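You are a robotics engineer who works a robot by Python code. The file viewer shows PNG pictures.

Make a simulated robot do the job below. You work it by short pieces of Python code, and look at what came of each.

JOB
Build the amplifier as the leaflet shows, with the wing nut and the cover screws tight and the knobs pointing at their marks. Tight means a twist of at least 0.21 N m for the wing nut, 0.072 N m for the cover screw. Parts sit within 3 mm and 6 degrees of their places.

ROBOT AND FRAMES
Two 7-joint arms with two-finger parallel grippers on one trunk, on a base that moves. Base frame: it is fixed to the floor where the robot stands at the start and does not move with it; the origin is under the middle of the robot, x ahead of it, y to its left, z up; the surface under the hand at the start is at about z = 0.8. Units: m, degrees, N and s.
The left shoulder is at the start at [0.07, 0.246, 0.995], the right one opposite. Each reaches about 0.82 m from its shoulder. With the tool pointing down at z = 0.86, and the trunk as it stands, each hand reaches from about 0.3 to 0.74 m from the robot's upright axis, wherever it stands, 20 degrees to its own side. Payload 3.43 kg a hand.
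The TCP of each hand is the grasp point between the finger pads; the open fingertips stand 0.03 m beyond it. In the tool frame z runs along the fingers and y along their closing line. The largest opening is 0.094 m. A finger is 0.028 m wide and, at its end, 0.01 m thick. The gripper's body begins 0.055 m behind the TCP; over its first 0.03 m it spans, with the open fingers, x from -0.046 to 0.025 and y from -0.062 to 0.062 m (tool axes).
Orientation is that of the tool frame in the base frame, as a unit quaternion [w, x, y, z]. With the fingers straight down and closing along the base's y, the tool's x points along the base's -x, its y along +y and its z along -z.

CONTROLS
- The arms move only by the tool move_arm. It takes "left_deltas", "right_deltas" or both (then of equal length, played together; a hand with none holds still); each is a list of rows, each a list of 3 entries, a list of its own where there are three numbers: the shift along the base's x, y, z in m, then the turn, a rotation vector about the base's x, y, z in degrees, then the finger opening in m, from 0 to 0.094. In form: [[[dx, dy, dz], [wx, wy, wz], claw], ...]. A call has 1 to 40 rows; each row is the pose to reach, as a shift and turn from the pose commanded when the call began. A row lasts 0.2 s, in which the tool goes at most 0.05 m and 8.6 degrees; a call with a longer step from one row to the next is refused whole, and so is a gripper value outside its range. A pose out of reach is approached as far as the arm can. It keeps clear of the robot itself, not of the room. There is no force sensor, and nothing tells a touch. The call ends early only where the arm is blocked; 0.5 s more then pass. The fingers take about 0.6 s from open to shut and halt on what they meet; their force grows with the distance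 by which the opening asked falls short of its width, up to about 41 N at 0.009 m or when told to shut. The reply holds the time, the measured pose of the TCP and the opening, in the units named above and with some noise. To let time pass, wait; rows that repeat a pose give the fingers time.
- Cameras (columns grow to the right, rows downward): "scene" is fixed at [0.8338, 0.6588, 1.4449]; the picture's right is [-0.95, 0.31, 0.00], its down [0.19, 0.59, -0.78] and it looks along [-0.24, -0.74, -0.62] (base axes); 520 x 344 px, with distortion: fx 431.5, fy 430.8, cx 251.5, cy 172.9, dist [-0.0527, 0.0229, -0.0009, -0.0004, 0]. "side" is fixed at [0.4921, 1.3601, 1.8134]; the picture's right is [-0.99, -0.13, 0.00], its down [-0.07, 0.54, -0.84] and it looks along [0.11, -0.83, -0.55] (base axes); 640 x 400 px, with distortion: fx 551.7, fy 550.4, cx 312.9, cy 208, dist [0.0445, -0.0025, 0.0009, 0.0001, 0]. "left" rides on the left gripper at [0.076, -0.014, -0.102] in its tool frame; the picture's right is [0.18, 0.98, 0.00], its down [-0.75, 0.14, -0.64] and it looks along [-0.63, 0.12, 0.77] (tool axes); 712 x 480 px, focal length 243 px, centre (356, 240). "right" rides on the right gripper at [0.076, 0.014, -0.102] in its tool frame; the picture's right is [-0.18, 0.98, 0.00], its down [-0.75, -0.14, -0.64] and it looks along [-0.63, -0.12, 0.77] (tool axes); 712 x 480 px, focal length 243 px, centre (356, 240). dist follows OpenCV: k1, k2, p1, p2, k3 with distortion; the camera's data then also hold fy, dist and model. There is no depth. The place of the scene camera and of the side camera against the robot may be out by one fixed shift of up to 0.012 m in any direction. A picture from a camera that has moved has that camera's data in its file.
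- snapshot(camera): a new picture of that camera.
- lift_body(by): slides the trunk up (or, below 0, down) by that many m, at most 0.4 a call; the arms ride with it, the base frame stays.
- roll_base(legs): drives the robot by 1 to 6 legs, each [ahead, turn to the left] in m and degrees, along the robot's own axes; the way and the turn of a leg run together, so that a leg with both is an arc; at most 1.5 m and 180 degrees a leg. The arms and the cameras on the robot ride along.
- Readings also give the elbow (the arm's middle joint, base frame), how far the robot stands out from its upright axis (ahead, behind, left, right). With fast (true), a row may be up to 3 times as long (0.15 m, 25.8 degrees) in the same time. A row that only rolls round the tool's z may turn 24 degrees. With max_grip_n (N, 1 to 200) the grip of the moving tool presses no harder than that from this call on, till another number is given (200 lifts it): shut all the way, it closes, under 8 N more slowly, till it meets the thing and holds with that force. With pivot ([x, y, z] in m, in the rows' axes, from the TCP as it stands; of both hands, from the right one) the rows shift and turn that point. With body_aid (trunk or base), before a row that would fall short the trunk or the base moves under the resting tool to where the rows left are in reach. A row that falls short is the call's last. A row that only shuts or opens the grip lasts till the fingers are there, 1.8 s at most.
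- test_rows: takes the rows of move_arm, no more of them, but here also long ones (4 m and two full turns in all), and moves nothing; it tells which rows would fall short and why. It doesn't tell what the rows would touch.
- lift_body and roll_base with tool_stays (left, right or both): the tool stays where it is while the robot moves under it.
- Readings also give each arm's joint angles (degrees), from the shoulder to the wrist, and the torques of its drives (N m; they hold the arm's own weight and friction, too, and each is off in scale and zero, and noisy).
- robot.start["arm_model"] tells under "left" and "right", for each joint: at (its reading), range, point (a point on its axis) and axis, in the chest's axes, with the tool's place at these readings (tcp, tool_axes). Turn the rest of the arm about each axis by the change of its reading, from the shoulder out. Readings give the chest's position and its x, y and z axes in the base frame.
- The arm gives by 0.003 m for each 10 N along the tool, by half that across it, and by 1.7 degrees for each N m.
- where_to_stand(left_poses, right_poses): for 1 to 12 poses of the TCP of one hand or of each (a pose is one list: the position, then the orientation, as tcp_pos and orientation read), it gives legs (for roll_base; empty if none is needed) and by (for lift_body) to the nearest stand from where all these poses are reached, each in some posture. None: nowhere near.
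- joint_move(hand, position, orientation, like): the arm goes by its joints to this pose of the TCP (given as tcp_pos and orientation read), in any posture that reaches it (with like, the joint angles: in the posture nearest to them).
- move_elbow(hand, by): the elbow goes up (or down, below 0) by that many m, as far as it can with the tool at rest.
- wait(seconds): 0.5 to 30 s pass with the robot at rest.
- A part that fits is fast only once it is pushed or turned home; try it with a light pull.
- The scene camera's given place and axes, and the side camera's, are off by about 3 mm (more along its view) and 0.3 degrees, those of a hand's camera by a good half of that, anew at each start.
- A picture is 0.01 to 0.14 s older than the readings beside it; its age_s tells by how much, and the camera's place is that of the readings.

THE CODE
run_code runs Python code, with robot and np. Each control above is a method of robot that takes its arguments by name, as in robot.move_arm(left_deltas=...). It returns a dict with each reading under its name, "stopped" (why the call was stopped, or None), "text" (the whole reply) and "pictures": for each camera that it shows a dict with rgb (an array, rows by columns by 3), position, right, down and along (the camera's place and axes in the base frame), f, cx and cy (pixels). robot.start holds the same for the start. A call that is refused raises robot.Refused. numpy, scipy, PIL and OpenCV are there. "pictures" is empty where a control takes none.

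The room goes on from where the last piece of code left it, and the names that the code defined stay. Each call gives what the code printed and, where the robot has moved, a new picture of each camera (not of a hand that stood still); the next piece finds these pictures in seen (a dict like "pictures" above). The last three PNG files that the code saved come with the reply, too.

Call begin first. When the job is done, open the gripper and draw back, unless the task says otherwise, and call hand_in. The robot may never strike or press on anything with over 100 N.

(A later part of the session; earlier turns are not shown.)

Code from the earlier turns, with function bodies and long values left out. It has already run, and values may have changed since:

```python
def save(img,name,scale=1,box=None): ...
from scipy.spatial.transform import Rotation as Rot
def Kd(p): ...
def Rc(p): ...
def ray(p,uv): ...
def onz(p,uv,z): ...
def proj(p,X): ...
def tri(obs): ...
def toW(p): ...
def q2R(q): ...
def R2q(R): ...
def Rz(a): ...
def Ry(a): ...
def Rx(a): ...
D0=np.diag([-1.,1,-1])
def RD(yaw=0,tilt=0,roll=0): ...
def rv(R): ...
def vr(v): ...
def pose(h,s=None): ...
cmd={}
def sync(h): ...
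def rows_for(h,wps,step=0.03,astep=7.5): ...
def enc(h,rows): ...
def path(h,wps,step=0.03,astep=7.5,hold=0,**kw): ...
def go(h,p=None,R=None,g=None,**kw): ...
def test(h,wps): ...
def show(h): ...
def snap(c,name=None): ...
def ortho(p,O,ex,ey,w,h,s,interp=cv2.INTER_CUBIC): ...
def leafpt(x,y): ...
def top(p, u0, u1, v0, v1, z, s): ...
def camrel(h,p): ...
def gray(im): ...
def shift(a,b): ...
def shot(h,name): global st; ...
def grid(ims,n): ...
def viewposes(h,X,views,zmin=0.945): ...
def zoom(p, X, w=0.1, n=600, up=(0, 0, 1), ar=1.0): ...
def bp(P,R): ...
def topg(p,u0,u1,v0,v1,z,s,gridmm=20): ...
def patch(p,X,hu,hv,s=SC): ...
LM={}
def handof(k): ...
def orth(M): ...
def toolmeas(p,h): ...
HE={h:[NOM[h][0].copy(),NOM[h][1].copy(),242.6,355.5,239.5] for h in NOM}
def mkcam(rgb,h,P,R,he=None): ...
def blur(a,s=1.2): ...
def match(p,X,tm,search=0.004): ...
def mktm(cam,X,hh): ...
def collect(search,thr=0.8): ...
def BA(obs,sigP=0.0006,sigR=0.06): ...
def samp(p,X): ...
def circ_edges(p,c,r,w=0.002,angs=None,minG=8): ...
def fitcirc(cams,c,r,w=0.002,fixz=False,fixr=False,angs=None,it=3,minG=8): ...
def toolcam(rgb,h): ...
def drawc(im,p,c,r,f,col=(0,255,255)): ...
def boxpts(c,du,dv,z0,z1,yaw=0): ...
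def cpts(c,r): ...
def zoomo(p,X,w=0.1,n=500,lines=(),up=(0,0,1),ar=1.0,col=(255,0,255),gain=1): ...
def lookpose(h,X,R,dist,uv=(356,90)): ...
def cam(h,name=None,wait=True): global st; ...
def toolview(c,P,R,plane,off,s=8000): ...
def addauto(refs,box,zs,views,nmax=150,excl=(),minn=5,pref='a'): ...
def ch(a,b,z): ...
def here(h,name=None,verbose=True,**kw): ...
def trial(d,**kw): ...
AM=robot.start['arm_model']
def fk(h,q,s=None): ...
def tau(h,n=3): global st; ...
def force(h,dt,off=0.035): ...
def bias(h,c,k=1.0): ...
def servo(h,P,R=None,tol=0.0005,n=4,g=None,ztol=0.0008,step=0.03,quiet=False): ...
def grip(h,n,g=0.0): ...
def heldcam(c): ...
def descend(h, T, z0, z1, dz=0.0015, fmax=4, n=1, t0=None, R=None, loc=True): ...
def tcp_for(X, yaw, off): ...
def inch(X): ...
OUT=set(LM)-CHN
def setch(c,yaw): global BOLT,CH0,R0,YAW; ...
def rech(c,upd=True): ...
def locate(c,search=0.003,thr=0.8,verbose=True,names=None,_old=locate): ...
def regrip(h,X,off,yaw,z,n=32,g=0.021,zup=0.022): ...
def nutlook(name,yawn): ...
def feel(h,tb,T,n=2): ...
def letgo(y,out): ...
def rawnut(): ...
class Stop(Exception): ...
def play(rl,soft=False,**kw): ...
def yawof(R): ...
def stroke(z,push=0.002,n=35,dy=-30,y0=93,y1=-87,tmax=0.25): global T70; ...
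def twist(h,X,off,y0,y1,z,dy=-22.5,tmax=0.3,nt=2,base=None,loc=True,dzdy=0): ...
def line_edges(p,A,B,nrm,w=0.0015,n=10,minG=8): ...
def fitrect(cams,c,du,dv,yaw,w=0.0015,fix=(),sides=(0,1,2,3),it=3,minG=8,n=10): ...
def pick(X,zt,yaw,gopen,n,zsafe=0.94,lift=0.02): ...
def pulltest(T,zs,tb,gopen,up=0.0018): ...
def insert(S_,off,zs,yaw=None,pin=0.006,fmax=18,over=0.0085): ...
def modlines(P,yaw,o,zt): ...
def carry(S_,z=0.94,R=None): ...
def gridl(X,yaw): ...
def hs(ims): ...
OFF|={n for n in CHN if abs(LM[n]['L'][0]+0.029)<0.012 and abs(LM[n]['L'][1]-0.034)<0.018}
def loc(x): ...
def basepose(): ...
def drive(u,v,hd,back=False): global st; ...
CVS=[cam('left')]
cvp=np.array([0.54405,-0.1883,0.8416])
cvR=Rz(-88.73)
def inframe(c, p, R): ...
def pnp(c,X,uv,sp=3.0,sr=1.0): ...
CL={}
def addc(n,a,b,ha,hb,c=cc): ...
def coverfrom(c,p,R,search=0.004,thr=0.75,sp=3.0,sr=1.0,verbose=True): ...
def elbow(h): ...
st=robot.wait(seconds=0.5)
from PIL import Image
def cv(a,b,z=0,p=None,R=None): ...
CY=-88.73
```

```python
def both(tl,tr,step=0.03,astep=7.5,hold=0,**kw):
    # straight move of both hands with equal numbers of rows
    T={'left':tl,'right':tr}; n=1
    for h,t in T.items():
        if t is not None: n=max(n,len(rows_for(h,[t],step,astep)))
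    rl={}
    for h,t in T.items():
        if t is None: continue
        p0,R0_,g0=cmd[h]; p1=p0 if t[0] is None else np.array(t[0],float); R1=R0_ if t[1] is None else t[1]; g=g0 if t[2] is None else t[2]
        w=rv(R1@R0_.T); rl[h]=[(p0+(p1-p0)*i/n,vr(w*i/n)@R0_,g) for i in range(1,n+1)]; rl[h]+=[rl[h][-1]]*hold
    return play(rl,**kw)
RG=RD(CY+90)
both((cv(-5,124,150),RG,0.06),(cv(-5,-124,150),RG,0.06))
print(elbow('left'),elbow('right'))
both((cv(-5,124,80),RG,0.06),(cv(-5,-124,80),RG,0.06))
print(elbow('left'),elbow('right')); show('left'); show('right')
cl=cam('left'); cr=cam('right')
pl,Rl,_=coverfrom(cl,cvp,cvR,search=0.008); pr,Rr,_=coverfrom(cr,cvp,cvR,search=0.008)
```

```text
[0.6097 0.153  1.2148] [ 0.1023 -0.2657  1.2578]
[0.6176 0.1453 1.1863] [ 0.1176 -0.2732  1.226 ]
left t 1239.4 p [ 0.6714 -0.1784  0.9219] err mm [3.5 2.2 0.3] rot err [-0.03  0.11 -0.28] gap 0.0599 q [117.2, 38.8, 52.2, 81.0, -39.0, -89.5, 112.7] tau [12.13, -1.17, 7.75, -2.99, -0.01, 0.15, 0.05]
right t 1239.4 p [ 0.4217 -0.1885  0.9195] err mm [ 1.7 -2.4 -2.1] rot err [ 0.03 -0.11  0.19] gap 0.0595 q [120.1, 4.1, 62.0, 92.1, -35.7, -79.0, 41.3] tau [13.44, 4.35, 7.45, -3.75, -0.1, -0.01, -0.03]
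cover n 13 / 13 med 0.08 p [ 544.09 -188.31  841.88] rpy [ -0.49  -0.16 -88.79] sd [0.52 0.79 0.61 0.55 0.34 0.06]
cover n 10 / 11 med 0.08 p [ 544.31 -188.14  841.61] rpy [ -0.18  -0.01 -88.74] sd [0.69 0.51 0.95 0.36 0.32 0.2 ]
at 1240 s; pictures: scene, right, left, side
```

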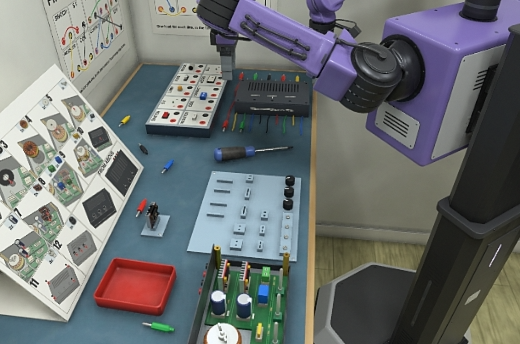

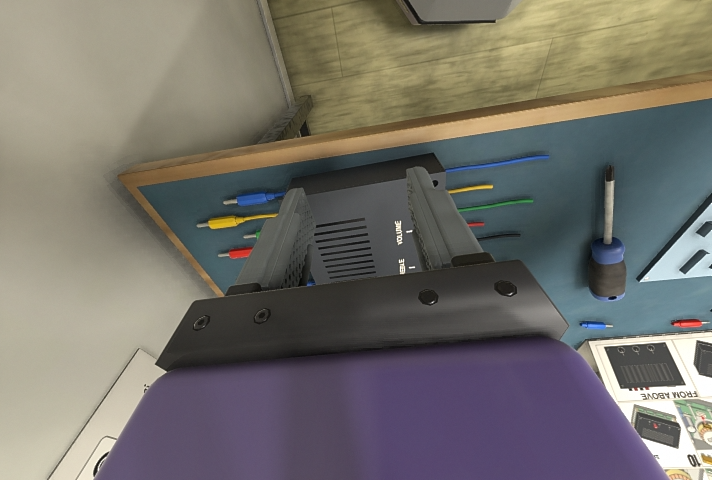

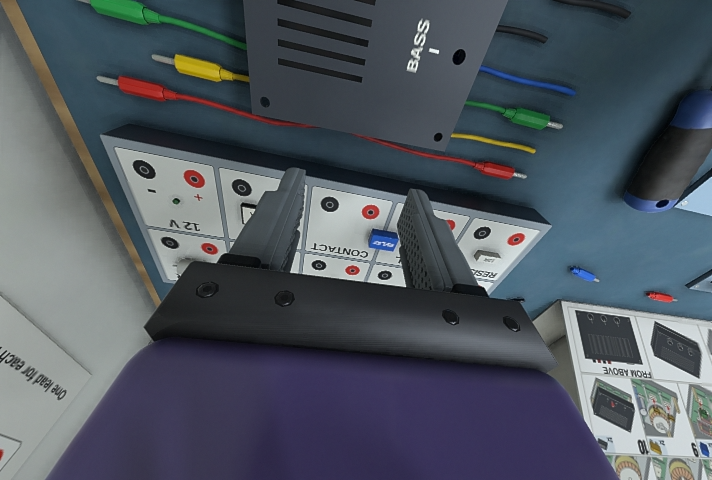

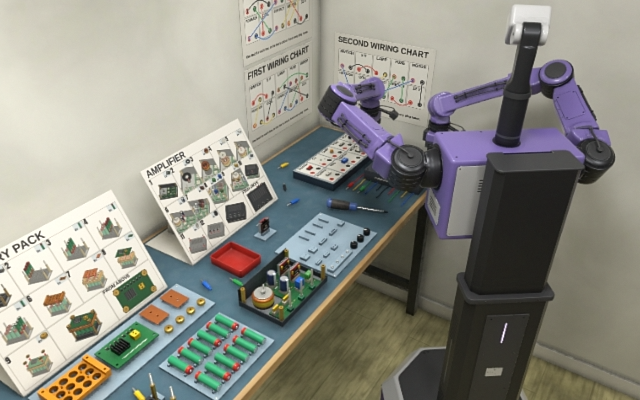

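```python
def rel(h,c=None,p=None,R=None,verbose=False):
    # tool pose in the cover frame, from the picture
    c=cam(h) if c is None else c
    p_,R_,n=coverfrom(c,cvp if p is None else p,cvR if R is None else R,search=0.005,verbose=verbose)
    return R_.T@(c['P']-p_),R_.T@c['Rt'],n,c
def meanpose(h,n=3):
    cs=[cam(h) for i in range(n)]
    P=np.mean([c['P'] for c in cs],0); R=vr(np.mean([rv(c['Rt']@cs[0]['Rt'].T) for c in cs],0))@cs[0]['Rt']
    return mkcam(cs[-1]['rgb'],h,P,R)
for h in ('left','right'):
    c=meanpose(h); bias(h,c)
both((cv(-5,123,40),RG,0.06),(cv(-5,-123,40),RG,0.06))
for h in ('left','right'):
    c=meanpose(h); print(h,np.round(cvR.T@(c['P']-cvp)*1000,2),np.round(rv(c['Rt']@RG.T),2)); coverfrom(c,cvp,cvR); bias(h,c,0.5)
```

```text
left [ -3.85 122.    41.1 ] [-0.18 -0.39 -0.1 ]
cover n 13 / 13 med 0.11 p [ 544.13 -188.38  843.02] rpy [ -0.42  -0.21 -88.72] sd [0.2  0.31 0.44 0.42 0.24 0.05]
right [  -4.09 -122.56   40.76] [ 0.12  0.07 -0.27]
cover n 6 / 6 med 0.14 p [ 545.75 -188.29  840.4 ] rpy [  0.48   0.46 -88.29] sd [0.74 0.7  1.1  0.64 0.41 0.37]
at 1247 s; pictures: scene, right, left, side
```

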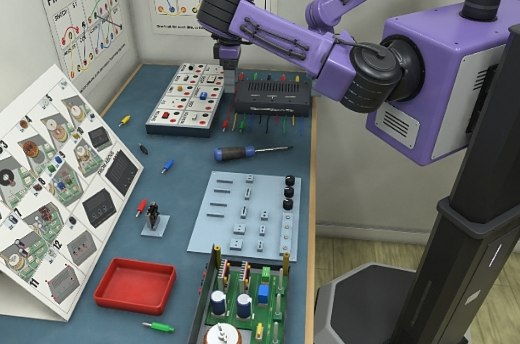

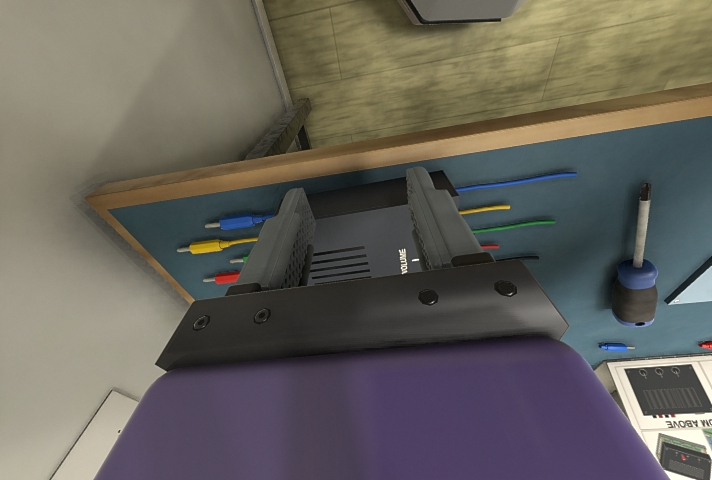

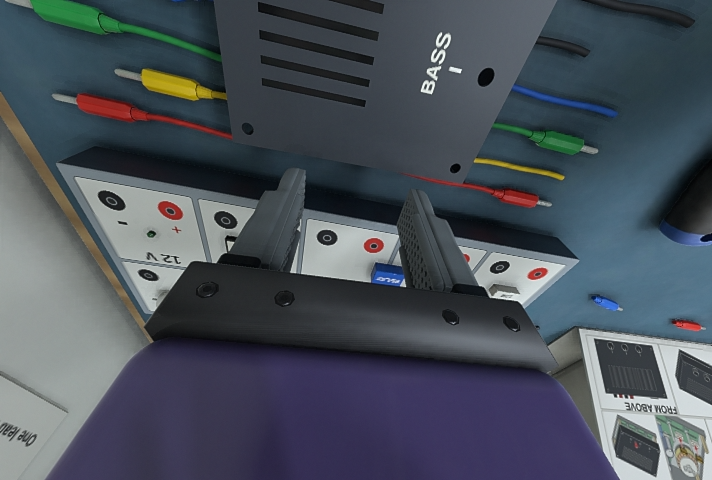

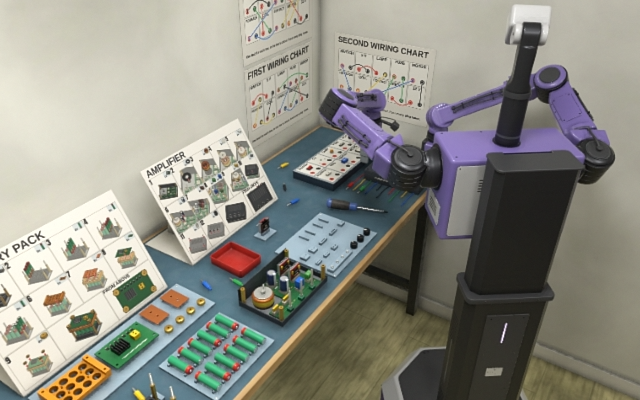

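```python
both((cv(-5,123,8),RG,0.06),(cv(-5,-123,8),RG,0.06),step=0.01)
def tau2(n=3):
    global st
    T={'left':[],'right':[]}
    for i in range(n):
        st=robot.wait(seconds=0.5)
        for h in T: T[h].append(st[h+'_joint torques'])
    return {h:np.mean(T[h],0) for h in T}
for h in ('left','right'):
    c=meanpose(h); print(h,np.round(cvR.T@(c['P']-cvp)*1000,2),np.round(rv(c['Rt']@RG.T),2)); coverfrom(c,cvp,cvR); bias(h,c,0.5)
TB=tau2(4); print(TB, elbow('right'))
```

```text
left [ -5.39 120.93   7.31] [-0.03 -0.03  0.34]
cover n 13 / 13 med 0.11 p [ 545.4  -188.39  842.38] rpy [ -0.23  -0.2  -88.67] sd [0.06 0.05 0.31 0.31 0.16 0.05]
right [  -7.82 -124.99    8.02] [ 0.12  0.08 -0.21]
cover: few 0
{'left': array([12.4675, -1.405 ,  7.2325, -2.6825,  0.0175,  0.075 ,  0.02  ]), 'right': array([13.2075,  2.9425,  7.485 , -3.4825, -0.0575, -0.0025, -0.0425])} [ 0.1351 -0.2791  1.1977]
at 1254 s; pictures: scene, right, left, side
```

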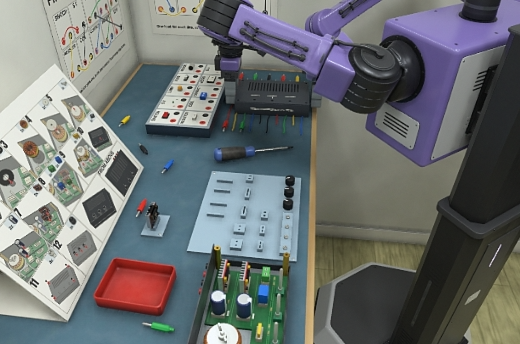

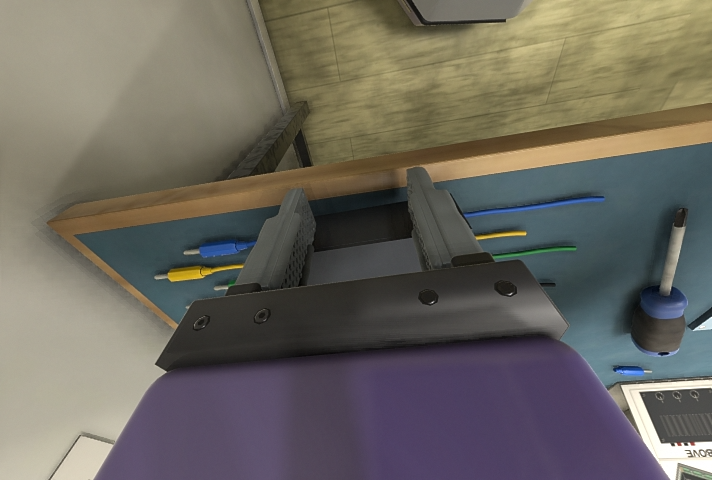

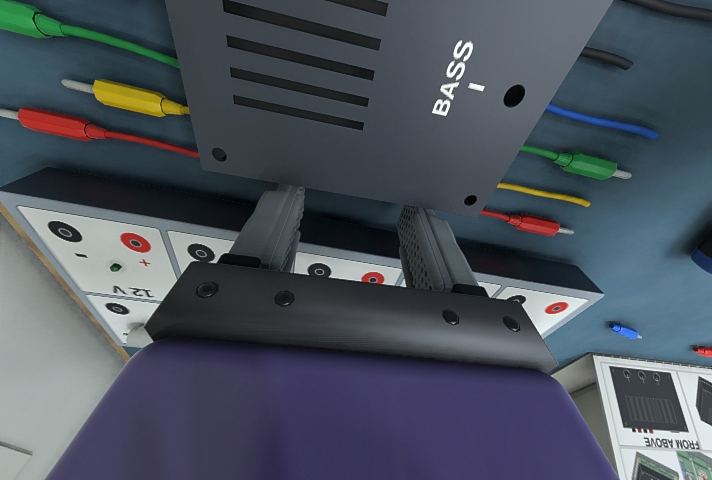

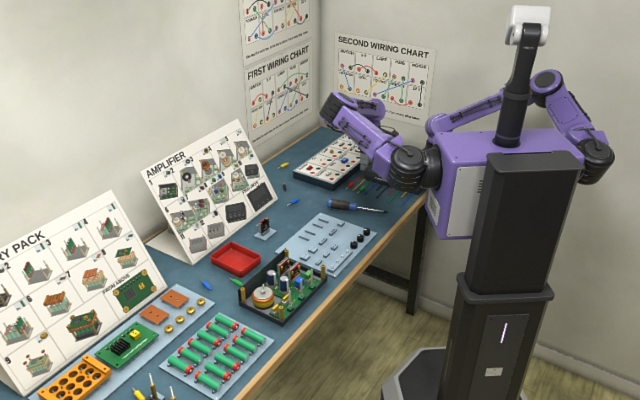

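```python
def stat(tag='',n=2):
    global HP,HR
    T=tau2(n); cl=cam('left',wait=False); cr=cam('right',wait=False)
    p_,R_,k=coverfrom(cl,cl['P']+cl['Rt']@HP,cl['Rt']@HR,search=0.005,verbose=False)
    HP=cl['Rt'].T@(p_-cl['P']); HR=cl['Rt'].T@R_
    print(tag,'n',k,'L in cover',np.round(R_.T@(cl['P']-p_)*1000,2),'rot',np.round(rv(R_.T@cl['Rt']@RD(90).T),2),'| R in cover',np.round(R_.T@(cr['P']-p_)*1000,1),'| span %.1f'%(np.linalg.norm(cl['P']-cr['P'])*1000),'cmd %.1f'%(np.linalg.norm(cmd['left'][0]-cmd['right'][0])*1000))
    print('    FL',np.round(force('left',T['left']-TB['left'],0.015),2),'FR',np.round(force('right',T['right']-TB['right'],0.015),2),'cover',np.round(p_*1000,1),np.round(Rot.from_matrix(R_).as_euler('xyz',degrees=True),2))
    return cl,cr,p_,R_
c=cam('left'); HP=c['Rt'].T@(cvp-c['P']); HR=c['Rt'].T@cvR
_=stat('start')
eb=cvR[:,1]
go('right',cmd['right'][0]+eb*0.003+cvR[:,0]*0.001); _=stat('r+3')
go('right',cmd['right'][0]+eb*0.002); _=stat('r+5')
```

```text
start n 13 L in cover [ -5.36 119.55   7.02] rot [0.27 0.16 0.27] | R in cover [  -8.1 -126.4    6.7] | span 245.9 cmd 246.0
    FL [ 0.23 -0.15  0.03  0.03] FR [ 0.06 -0.02  0.02  0.01] cover [ 545.4 -188.4  842.4] [ -0.24  -0.19 -88.67]
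r+3 n 13 L in cover [ -5.36 119.55   7.  ] rot [0.25 0.17 0.28] | R in cover [  -6.  -123.1    7.2] | span 242.6 cmd 243.0
    FL [ 0.14 -0.1   0.02  0.01] FR [ 0.2   0.06 -0.44  0.01] cover [ 545.4 -188.4  842.4] [ -0.22  -0.19 -88.67]
r+5 n 13 L in cover [ -5.31 119.23   7.17] rot [0.31 0.17 0.29] | R in cover [  -6.6 -120.8    7.6] | span 240.1 cmd 241.0
    FL [ 0.1  -0.39 -0.34  0.06] FR [-1.34 -0.5  -0.74 -0.06] cover [ 545.5 -188.4  842.4] [ -0.27  -0.19 -88.68]
at 1259 s; pictures: scene, right, side
```

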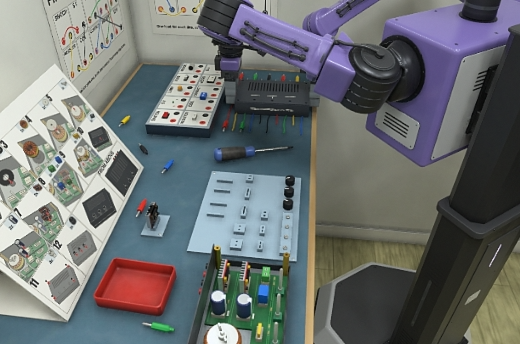

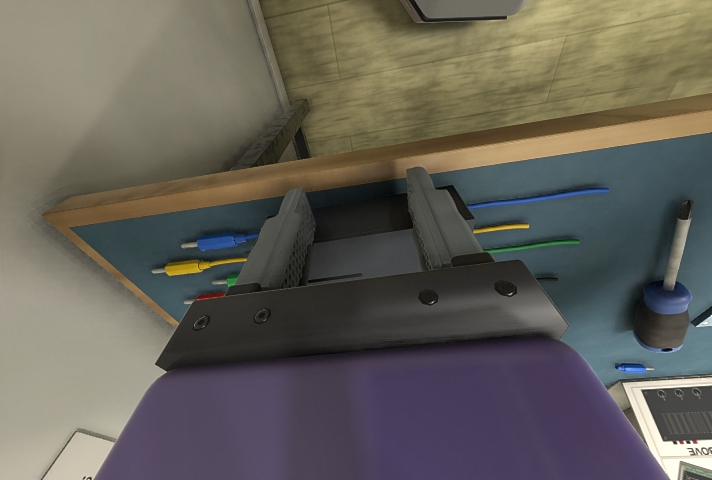

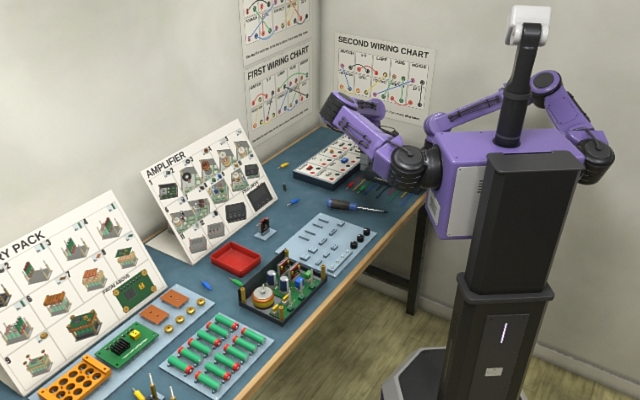

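```python
def sq(d):
    e=cmd['left'][0]-cmd['right'][0]; e[2]=0; e/=np.linalg.norm(e)
    both((cmd['left'][0]-e*d,None,None),(cmd['right'][0]+e*d,None,None))
sq(0.0015); _=stat('sq1')
sq(0.0015); _=stat('sq2')
```

```text
sq1 n 13 L in cover [ -5.43 118.76   7.21] rot [0.37 0.17 0.17] | R in cover [  -6.5 -120.2    8.2] | span 239.0 cmd 238.0
    FL [2.76 0.23 0.21 0.17] FR [-3.98  0.17  0.19 -0.01] cover [ 545.2 -188.6  842.2] [ -0.32  -0.25 -88.74]
sq2 n 13 L in cover [ -5.43 118.6    7.31] rot [ 0.65  0.18 -0.  ] | R in cover [  -7.4 -118.6    8.9] | span 237.3 cmd 235.0
    FL [ 8.27  0.86 -1.23  0.2 ] FR [-10.24  -0.25   1.98  -0.11] cover [ 545.  -188.3  841.7] [ -0.19  -0.31 -88.53]
at 1262 s; pictures: scene, side
```

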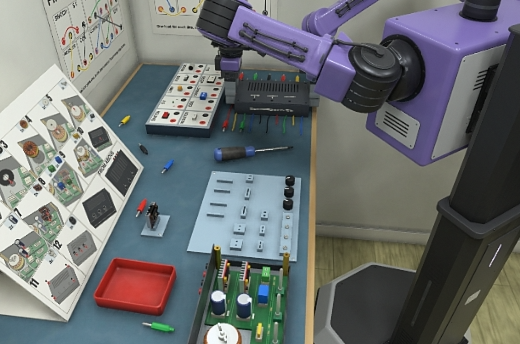

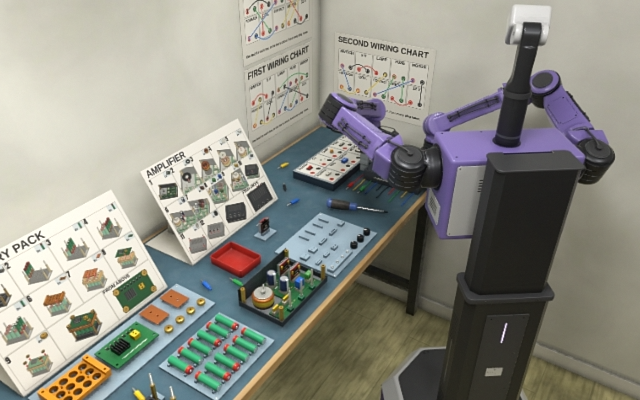

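```python
sq(0.002); _=stat('sq3')
def mv2(d=(0,0,0),dyaw=0,piv=None,step=0.01,astep=1.5,w=None,**kw):
    # rigid move of both commanded poses
    d=np.array(d,float); piv=(cmd['left'][0]+cmd['right'][0])/2 if piv is None else np.array(piv,float)
    w=np.array([0,0,dyaw],float) if w is None else np.array(w,float)
    n=int(max(1,np.ceil(np.linalg.norm(d)/step-1e-6),np.ceil(np.linalg.norm(w)/astep-1e-6)))
    ts=np.arange(1,n+1)/n
    if n>=6:
        v=np.minimum(1,np.minimum(np.arange(1,n+4),np.arange(n+3,0,-1))/3.0); ts=np.cumsum(v)/v.sum()
    rl={h:[(piv+d*t+vr(w*t)@(cmd[h][0]-piv),vr(w*t)@cmd[h][1],cmd[h][2]) for t in ts] for h in ('left','right')}
    return play(rl,**kw)
mv2([0,0,0.005],step=0.0017); _=stat('up5')
```

```text
sq3 n 13 L in cover [ -5.43 118.54   7.37] rot [0.92 0.19 0.  ] | R in cover [  -7.2 -118.7    8.9] | span 237.3 cmd 231.0
    FL [15.66  1.44 -0.67  0.24] FR [-18.03   0.47   3.58  -0.09] cover [ 545.1 -188.1  841.8] [ -0.27  -0.26 -88.47]
up5 n 13 L in cover [ -5.45 118.6    7.4 ] rot [0.67 0.11 0.  ] | R in cover [  -6.  -119.6    9.1] | span 238.2 cmd 231.0
    FL [10.7   2.79 -0.99  0.31] FR [-11.5   -0.76  -1.69  -0.03] cover [ 545.7 -187.2  845.4] [ -0.2   -0.11 -88.76]
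at 1266 s; pictures: scene, right, left, side
```

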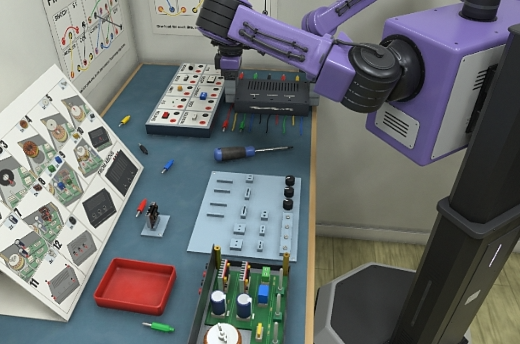

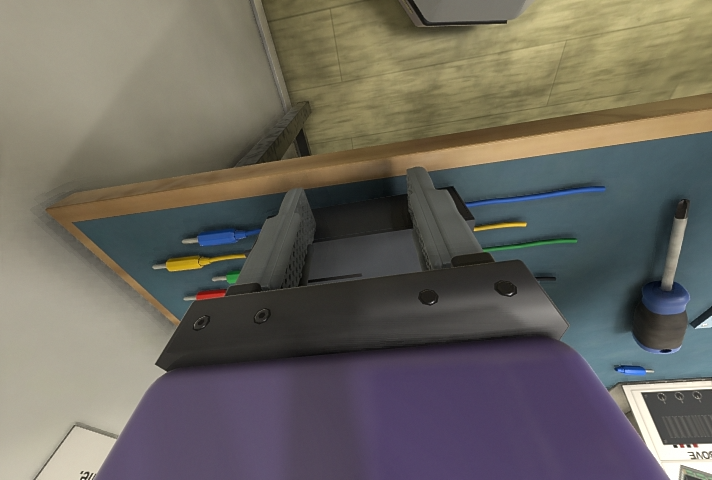

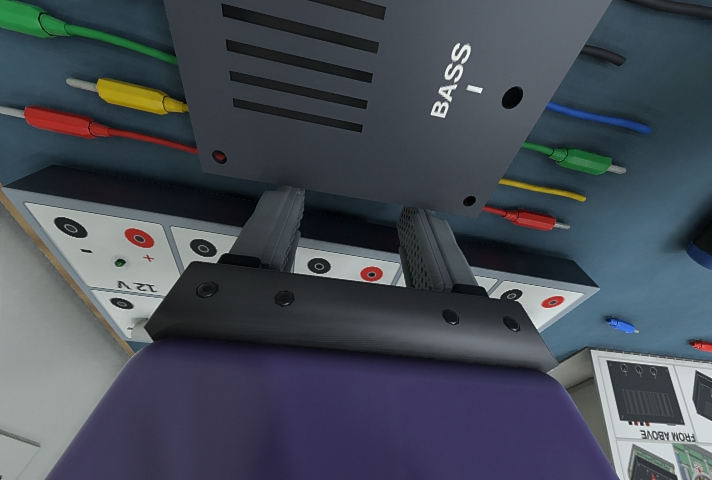

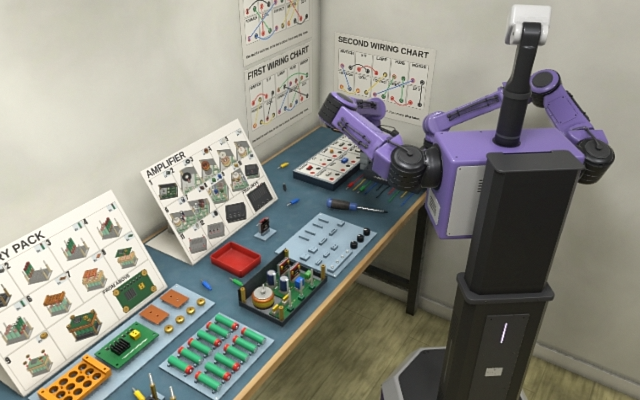

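```python
sq(0.002); _=stat('sq4')
mv2([0,0,0.012],step=0.003); _=stat('up17')
st=robot.wait(seconds=6); _=stat('wait6')
```

```text
sq4 n 13 L in cover [ -5.44 118.61   7.35] rot [0.49 0.13 0.01] | R in cover [  -7.  -118.8    8.7] | span 237.4 cmd 227.0
    FL [16.22  3.88 -0.76  0.36] FR [-16.49  -0.84  -1.97  -0.04] cover [ 545.7 -187.3  845.1] [  0.22  -0.16 -88.57]
up17 n 13 L in cover [ -5.4  118.62   7.15] rot [ 0.37  0.23 -0.01] | R in cover [  -6.8 -119.7    8.4] | span 238.3 cmd 227.0
    FL [18.47  3.07 -1.34  0.19] FR [-19.58  -0.04  -1.52  -0.14] cover [ 546.  -187.1  857.1] [  0.37  -0.24 -88.34]
wait6 n 13 L in cover [ -5.41 118.61   7.16] rot [ 0.39  0.21 -0.01] | R in cover [  -6.8 -119.7    8.3] | span 238.3 cmd 227.0
    FL [18.72  3.22 -1.01  0.16] FR [-19.34  -0.21  -2.51  -0.18] cover [ 546.  -187.1  857.1] [  0.35  -0.23 -88.34]
at 1277 s; pictures: scene, right, left, side
```

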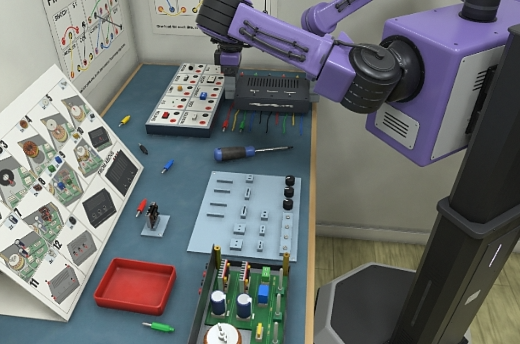

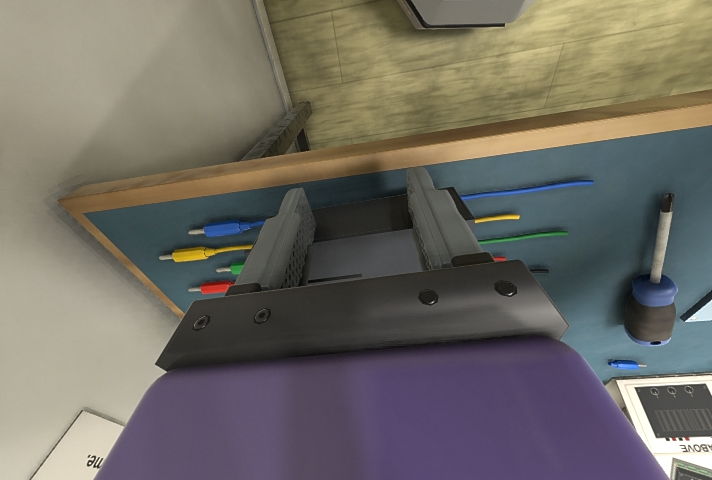

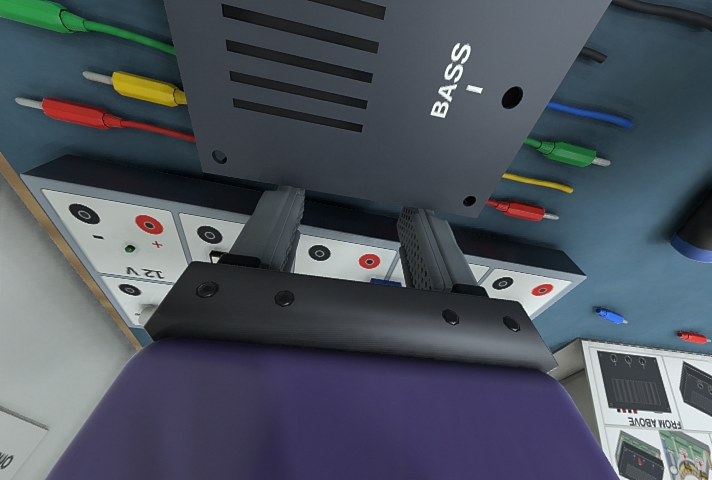

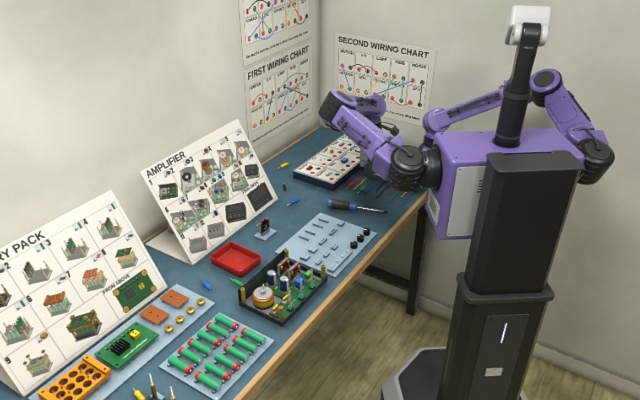

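```python
def roll2(legs):
    global st
    u0,v0,h0=basepose()
    st=robot.roll_base(legs=legs); print(st['stopped'],[l for l in st['text'].split('\n') if 'bump' in l or 'short' in l])
    st=robot.wait(seconds=0.5); u1,v1,h1=basepose(); Q=Rz(h1-h0)
    for h in ('left','right'):
        cmd[h][0]=np.array([u1,v1,0])+Q@(cmd[h][0]-[u0,v0,0]); cmd[h][1]=Q@cmd[h][1]
    print('base',np.round(basepose(),3))
mv2([0,0,-0.011],step=0.003); _=stat('low')
roll2([[-0.015,0]]); _=stat('rolled')
roll2([[0,1.0]]); _=stat('turned')
```

```text
low n 13 L in cover [ -5.43 118.61   7.31] rot [0.47 0.15 0.  ] | R in cover [  -6.7 -118.     9.7] | span 236.6 cmd 227.0
    FL [17.61  3.95 -1.06  0.3 ] FR [-18.41  -0.81  -2.08  -0.08] cover [ 545.1 -187.7  846.3] [  0.29  -0.16 -88.61]
None []
base [  0.102   0.143 -53.7  ]
rolled n 13 L in cover [ -5.41 118.6    7.17] rot [0.48 0.22 0.01] | R in cover [  -6.2 -118.1    9.4] | span 236.7 cmd 227.0
    FL [18.52  4.12 -1.04  0.4 ] FR [-19.71  -1.14  -2.27  -0.02] cover [ 535.8 -175.2  846. ] [  0.32  -0.21 -88.73]
None []
base [  0.109   0.145 -52.3  ]
turned n 13 L in cover [ -5.43 118.59   7.24] rot [0.56 0.19 0.01] | R in cover [  -7.1 -117.1    9. ] | span 235.7 cmd 227.0
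    FL [18.42  4.65 -1.57  0.37] FR [-19.33  -1.32  -2.33  -0.06] cover [ 541.5 -168.1  846.9] [  0.27  -0.22 -87.73]
at 1284 s; pictures: scene, right, left, side
```

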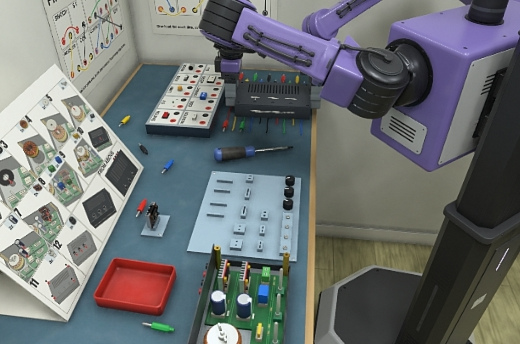

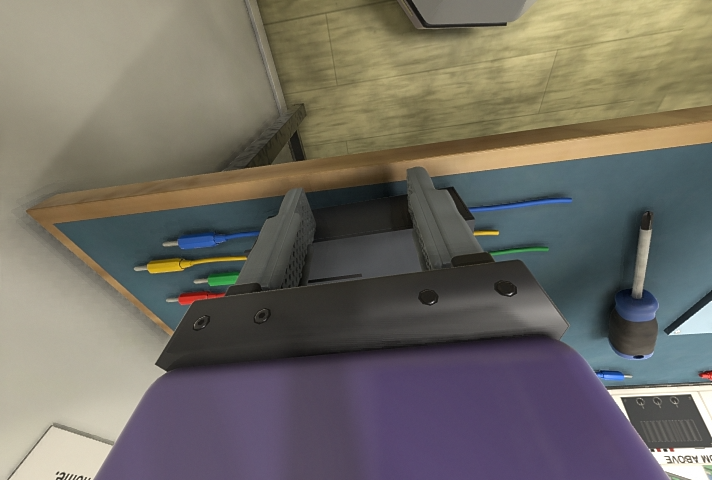

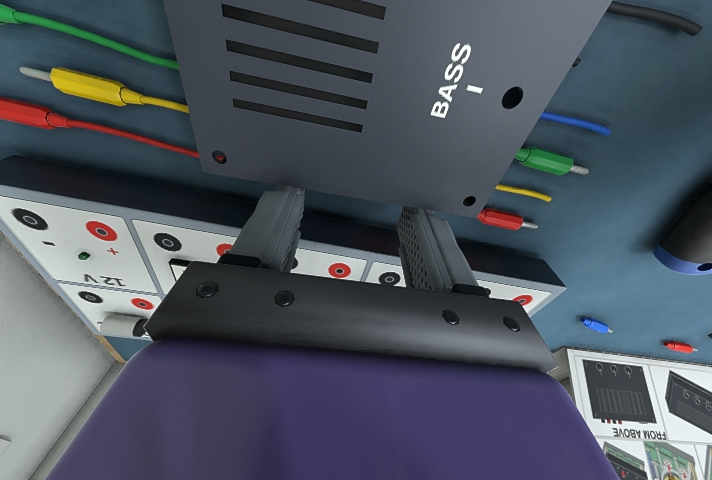

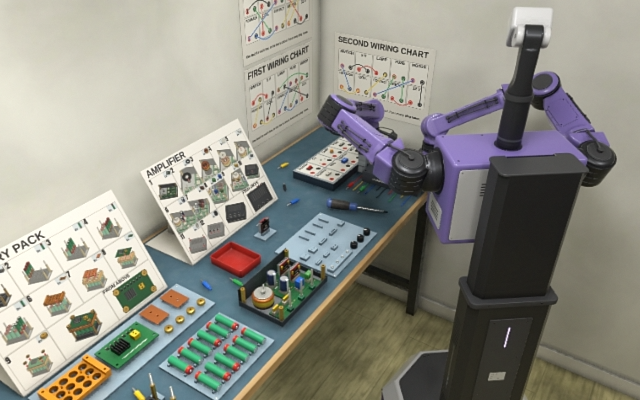

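```python
mv2([0,0,0.04],step=0.006); _=stat('up')
mv2([0,0,0.065],step=0.008); _=stat('up2')
TB0=TB
mv2([-0.015,0.02,0],dyaw=10,step=0.005,astep=1.2); _=stat('rot10')
```

```text
up n 13 L in cover [ -5.42 118.58   7.19] rot [0.56 0.21 0.01] | R in cover [  -5.9 -118.3    8.3] | span 236.9 cmd 227.0
    FL [19.7   4.85 -1.1   0.38] FR [-21.04  -1.25  -1.77  -0.03] cover [ 541.7 -168.7  888. ] [  0.28  -0.19 -87.64]
up2 n 12 L in cover [ -5.43 118.61   7.07] rot [0.4  0.27 0.02] | R in cover [  -6.7 -118.3    9.9] | span 236.9 cmd 227.0
    FL [20.86  5.08 -0.51  0.22] FR [-22.35  -0.28  -1.72  -0.15] cover [ 542.4 -167.3  951.2] [  0.47  -0.22 -87.37]
rot10 n 12 L in cover [ -5.42 118.53   7.11] rot [0.83 0.33 0.04] | R in cover [  -6.1 -118.3    9.9] | span 236.9 cmd 227.0
    FL [22.29 12.18  1.94  0.17] FR [-23.73  -5.46  -1.82   0.05] cover [ 527.7 -147.5  950.1] [  0.17  -0.11 -77.79]
at 1295 s; pictures: scene, right, left, side
```

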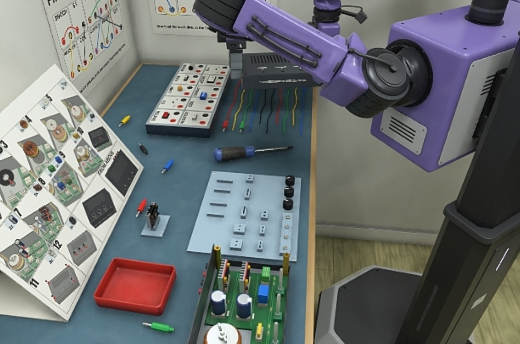

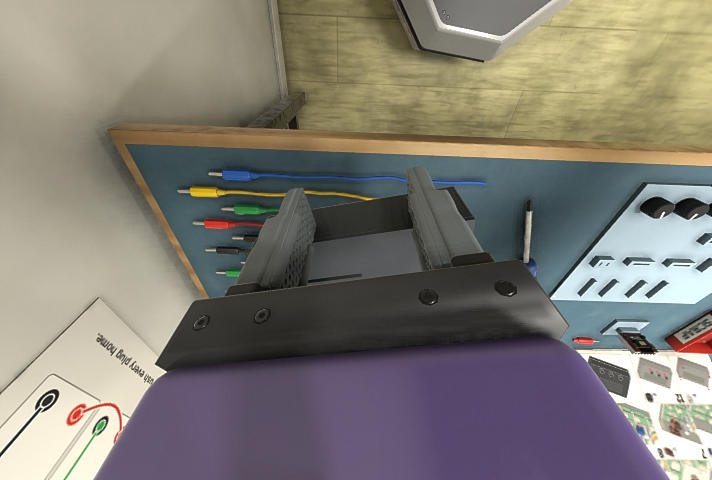

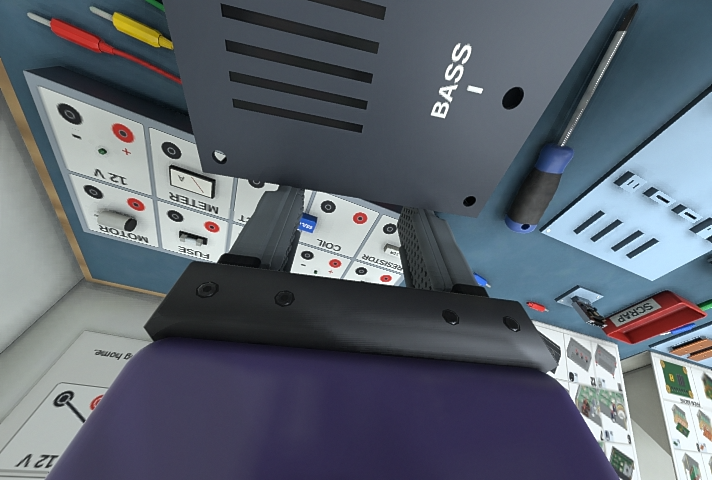

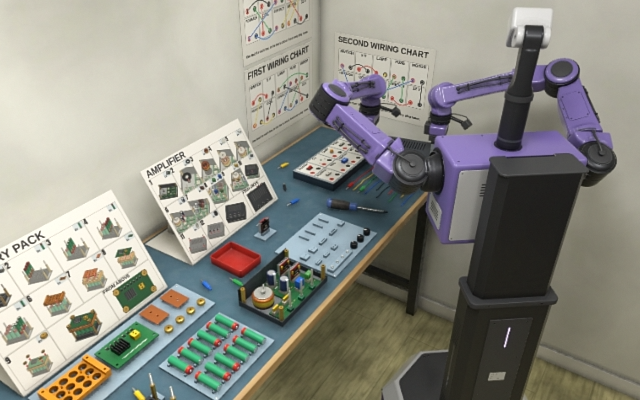

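```python
def wristF(h,T):
    # horizontal force from the two wrist drives only (little gravity there)
    P,R,ax,pt=fk(h,st[h+'_joint angles']); X=P+R[:,2]*0.018
    J=np.cross(ax,X-pt)[4:6,:2]
    return -np.linalg.solve(J,(T[h]-TB0[h])[4:6])
def stat(tag='',n=2):
    global HP,HR,LT
    T=tau2(n); LT=T; cl=cam('left',wait=False); cr=cam('right',wait=False)
    p_,R_,k=coverfrom(cl,cl['P']+cl['Rt']@HP,cl['Rt']@HR,search=0.004,verbose=False)
    HP=cl['Rt'].T@(p_-cl['P']); HR=cl['Rt'].T@R_
    print(tag,'n',k,'L in cover',np.round(R_.T@(cl['P']-p_)*1000,2),'rot',np.round(rv(R_.T@cl['Rt']@RD(90).T),2),'| R in cover',np.round(R_.T@(cr['P']-p_)*1000,1),'rot',np.round(rv(R_.T@cr['Rt']@RD(90).T),1))
    print('    wrist F (a,b) L',np.round(R_[:2,:2].T@wristF('left',T),1),'R',np.round(R_[:2,:2].T@wristF('right',T),1),'cover',np.round(p_*1000,1),np.round(Rot.from_matrix(R_).as_euler('xyz',degrees=True),2))
    return cl,cr,p_,R_
_=stat('now')
mv2([-0.02,0.015,0.01],dyaw=16,step=0.005,astep=1.2); _=stat('rot26')
print(elbow('left'),elbow('right'),st['left_joint angles'],st['right_joint angles'])
```

```text
now n 12 L in cover [ -5.42 118.53   7.11] rot [0.83 0.33 0.03] | R in cover [  -6.1 -118.4    9.9] rot [-1.4 -0.1  0.1]
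    wrist F (a,b) L [-6.4 24.8] R [  0.6 -23.2] cover [ 527.7 -147.5  950.2] [  0.17  -0.11 -77.79]
rot26 n 12 L in cover [ -5.39 118.54   7.01] rot [0.71 0.4  0.04] | R in cover [  -6.3 -118.8    9.8] rot [-1.4 -0.1  0.1]
    wrist F (a,b) L [-5.4 27.3] R [ -0.2 -23.9] cover [ 510.  -133.3  961. ] [ -0.02  -0.24 -61.53]
[0.5986 0.2548 1.2301] [ 0.0899 -0.2775  1.2317] [140.0, 50.7, 40.5, 108.1, -37.4, -90.8, 148.6] [120.3, 10.1, 69.7, 93.2, -33.1, -92.1, 20.5]
at 1301 s; pictures: scene, right, left, side
```

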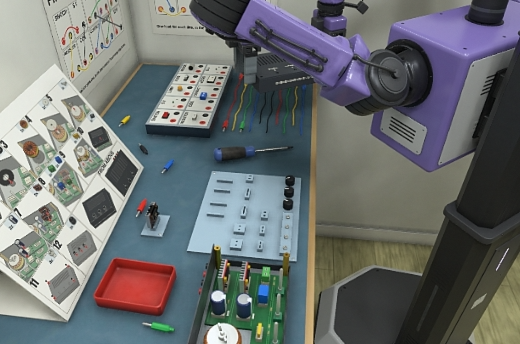

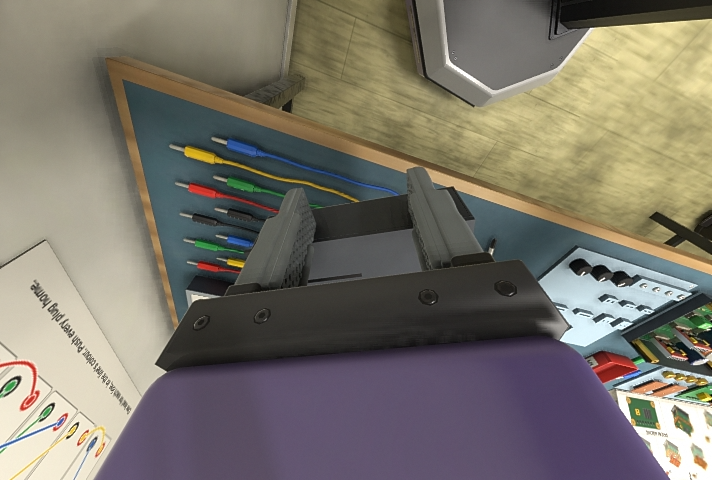

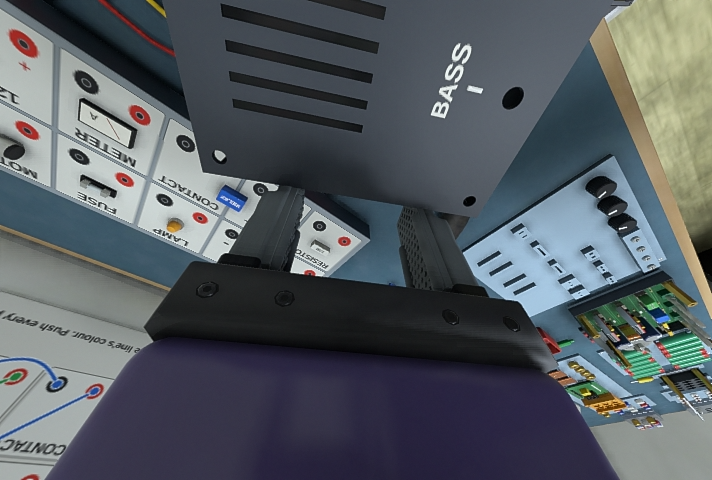

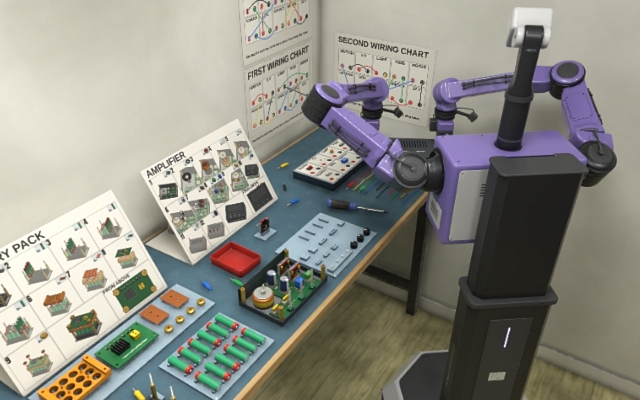

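```python
print({k:np.round(v['X']*1000).tolist() for k,v in LM.items()}); print(OUT,OFF)
roll2([[-0.2,0]]); _=stat('back')
roll2([[0,30]]); _=stat('turn1')
```

```text
{'sCapA': [579.0, 541.0, 821.0], 'sCapB': [537.0, 542.0, 821.0], 'sModA': [576.0, 485.0, 821.0], 'sModB': [540.0, 486.0, 821.0], 'sF1': [509.0, 620.0, 821.0], 'sF2': [508.0, 577.0, 821.0], 'sRel': [508.0, 512.0, 821.0], 'sTer': [508.0, 469.0, 821.0], 'pRL': [599.0, 637.0, 862.0], 'pRR': [596.0, 445.0, 862.0], 'pFL': [477.0, 639.0, 862.0], 'pFR': [474.0, 447.0, 862.0], 'sh1': [482.0, 593.0, 879.0], 'sh2': [482.0, 543.0, 879.0], 'sh3': [481.0, 493.0, 879.0], 'bolt': [562.0, 602.0, 853.0], 'r1': [588.0, 520.0, 814.0], 'r2': [578.0, 520.0, 814.0], 'r3': [566.0, 520.0, 814.0], 'r4': [552.0, 520.0, 814.0], 'r5': [540.0, 520.0, 814.0], 'r6': [528.0, 521.0, 814.0], 'r7': [495.0, 613.0, 813.0], 'r8': [494.0, 565.0, 814.0], 'r9': [493.0, 527.0, 814.0], 'r10': [492.0, 469.0, 815.0], 'pcbC': [521.0, 566.0, 812.0], 'sc1': [478.0, 392.0, 819.0], 'sc2': [477.0, 363.0, 820.0], 'sc3': [477.0, 336.0, 820.0], 'sc4': [477.0, 308.0, 820.0], 'ms1': [461.0, 407.0, 807.0], 'k1': [478.0, 265.0, 822.0], 'k2': [478.0, 225.0, 822.0], 'k3': [478.0, 185.0, 822.0], 'wn': [531.0, 244.0, 814.0], 'ter': [525.0, 301.0, 832.0], 'fu1': [526.0, 387.0, 827.0], 'fu2': [525.0, 345.0, 828.0], 'cap2': [571.0, 346.0, 851.0], 'rel': [570.0, 184.0, 838.0], 'pad': [637.0, 295.0, 814.0], 'mod1': [573.0, 294.0, 851.0], 'matFL': [455.0, 413.0, 806.0], 'matFR': [452.0, 163.0, 807.0], 'a45': [484.0, 644.0, 808.0], 'a46': [527.0, 532.0, 820.0], 'a47': [514.0, 479.0, 822.0], 'a48': [579.0, 502.0, 822.0], 'a49': [522.0, 538.0, 813.0], 'a50': [501.0, 503.0, 822.0], 'a51': [515.0, 522.0, 822.0], 'a52': [588.0, 551.0, 820.0], 'a53': [502.0, 479.0, 822.0], 'a54':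 [544.0, 502.0, 822.0], 'a55': [502.0, 523.0, 822.0], 'a56': [512.0, 567.0, 820.0], 'a57': [570.0, 551.0, 820.0], 'a58': [536.0, 502.0, 822.0], 'a59': [513.0, 611.0, 820.0], 'a60': [503.0, 628.0, 820.0], 'a61': [572.0, 470.0, 822.0], 'a62': [504.0, 567.0, 822.0], 'a63': [517.0, 630.0, 814.0], 'a64': [570.0, 532.0, 820.0], 'a65': [587.0, 532.0, 822.0], 'a66': [527.0, 552.0, 820.0], 'a67': [536.0, 470.0, 822.0], 'a68': [505.0, 587.0, 822.0], 'a69': [564.0, 545.0, 813.0], 'a70': [504.0, 611.0, 820.0], 'a71': [522.0, 547.0, 813.0], 'a72': [512.0, 586.0, 822.0], 'a73': [564.0, 537.0, 813.0], 'a74': [620.0, 801.0, 814.0], 'a75': [547.0, 552.0, 820.0], 'a76': [547.0, 532.0, 820.0], 'a77': [515.0, 503.0, 820.0], 'a78': [461.0, 695.0, 805.0], 'a79': [620.0, 737.0, 813.0], 'a80': [621.0, 768.0, 813.0], 'a81': [543.0, 470.0, 822.0], 'a82': [530.0, 706.0, 813.0], 'a83': [568.0, 600.0, 816.0], 'a84': [531.0, 738.0, 813.0], 'a85': [531.0, 770.0, 813.0], 'a86': [595.0, 641.0, 808.0], 'a87': [517.0, 458.0, 820.0], 'a88': [499.0, 459.0, 822.0], 'a89': [487.0, 402.0, 816.0], 'a90': [650.0, 578.0, 807.0], 'a91': [493.0, 477.0, 814.0], 'a92': [553.0, 606.0, 808.0], 'a93': [483.0, 633.0, 811.0], 'a94': [579.0, 470.0, 822.0], 'a95': [482.0, 769.0, 813.0], 'a96': [482.0, 705.0, 811.0], 'a97': [662.0, 408.0, 807.0], 'a98': [558.0, 716.0, 817.0], 'a99': [604.0, 631.0, 807.0], 'a100': [479.0, 452.0, 810.0], 'a101': [475.0, 749.0, 820.0], 'a102': [560.0, 778.0, 819.0], 'a103': [560.0, 601.0, 820.0], 'a104': [493.0, 460.0, 814.0], 'a105': [474.0, 716.0, 820.0], 'a106': [475.0, 783.0, 820.0], 'a107': [589.0, 448.0, 807.0], 'a108': [558.0, 593.0, 807.0], 'a109': [569.0, 784.0, 822.0], 'a110': [572.0, 500.0, 822.0], 'a111': [540.0, 496.0, 822.0], 'a112': [569.0, 597.0, 807.0], 'a113': [493.0, 574.0, 814.0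], 'a114': [539.0, 476.0, 822.0], 'a115': [590.0, 441.0, 808.0], 'a116': [537.0, 748.0, 822.0], 'a117': [484.0, 846.0, 820.0], 'a118': [566.0, 716.0, 820.0], 'a119': [566.0, 609.0, 814.0], 'a120': [591.0, 440.0, 823.0], 'a121': [538.0, 717.0, 820.0], 'a122': [575.0, 526.0, 820.0], 'a123': [537.0, 709.0, 813.0], 'a124': [494.0, 556.0, 814.0], 'a125': [485.0, 808.0, 820.0], 'a126': [559.0, 612.0, 811.0], 'a127': [528.0, 711.0, 822.0]}
{'a101', 'a98', 'a90', 'fu2', 'a106', 'a109', 'a121', 'k1', 'a84', 'sc2', 'a89', 'a102', 'a97', 'sc1', 'a118', 'a96', 'sc3', 'a80', 'ter', 'a78', 'a116', 'mod1', 'a123', 'sc4', 'k3', 'a127', 'a117', 'pad', 'a125', 'matFR', 'a105', 'cap2', 'matFL', 'rel', 'a79', 'a85', 'fu1', 'wn', 'k2', 'a95', 'a74', 'ms1', 'a82'} {'a83', 'a50', 'fu2', 'a58', 'a51', 'a46', 'bolt', 'a66', 'a92', 'a67', 'a55', 'a63', 'a119', 'a73', 'a62', 'a76', 'a64', 'a54', 'a65', 'a47', 'a52', 'a77', 'a48', 'a60', 'a61', 'a68', 'a103', 'a69', 'a122', 'a59', 'a112', 'ter', 'sRel', 'sCapA', 'a111', 'a72', 'sModB', 'a81', 'a53', 'sF2', 'mod1', 'a88', 'pad', 'a75', 'sTer', 'a70', 'a126', 'a57', 'a71', 'sCapB', 'cap2', 'a114', 'a108', 'a87', 'rel', 'a49', 'a94', 'wn', 'a110', 'fu1', 'sModA', 'sF1', 'a56'}
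None []
base [ -0.014   0.302 -52.   ]
back n 12 L in cover [ -5.38 118.54   6.99] rot [0.69 0.43 0.04] | R in cover [  -5.7 -118.    10.8] rot [-1.4 -0.1  0.1]
    wrist F (a,b) L [-6.2 27.5] R [  0.  -23.7] cover [389.  28. 961.] [  0.1   -0.22 -61.09]
None []
base [ -0.019   0.3   -22.4  ]
turn1 n 12 L in cover [ -5.43 118.51   7.16] rot [0.85 0.3  0.03] | R in cover [  -5.7 -117.6    9.6] rot [-1.5 -0.1 -0. ]
    wrist F (a,b) L [-6.5 28.3] R [  0.4 -24.6] cover [472.2 264.4 961.3] [  0.08  -0.24 -31.45]
at 1318 s; pictures: scene, right, left, side
```

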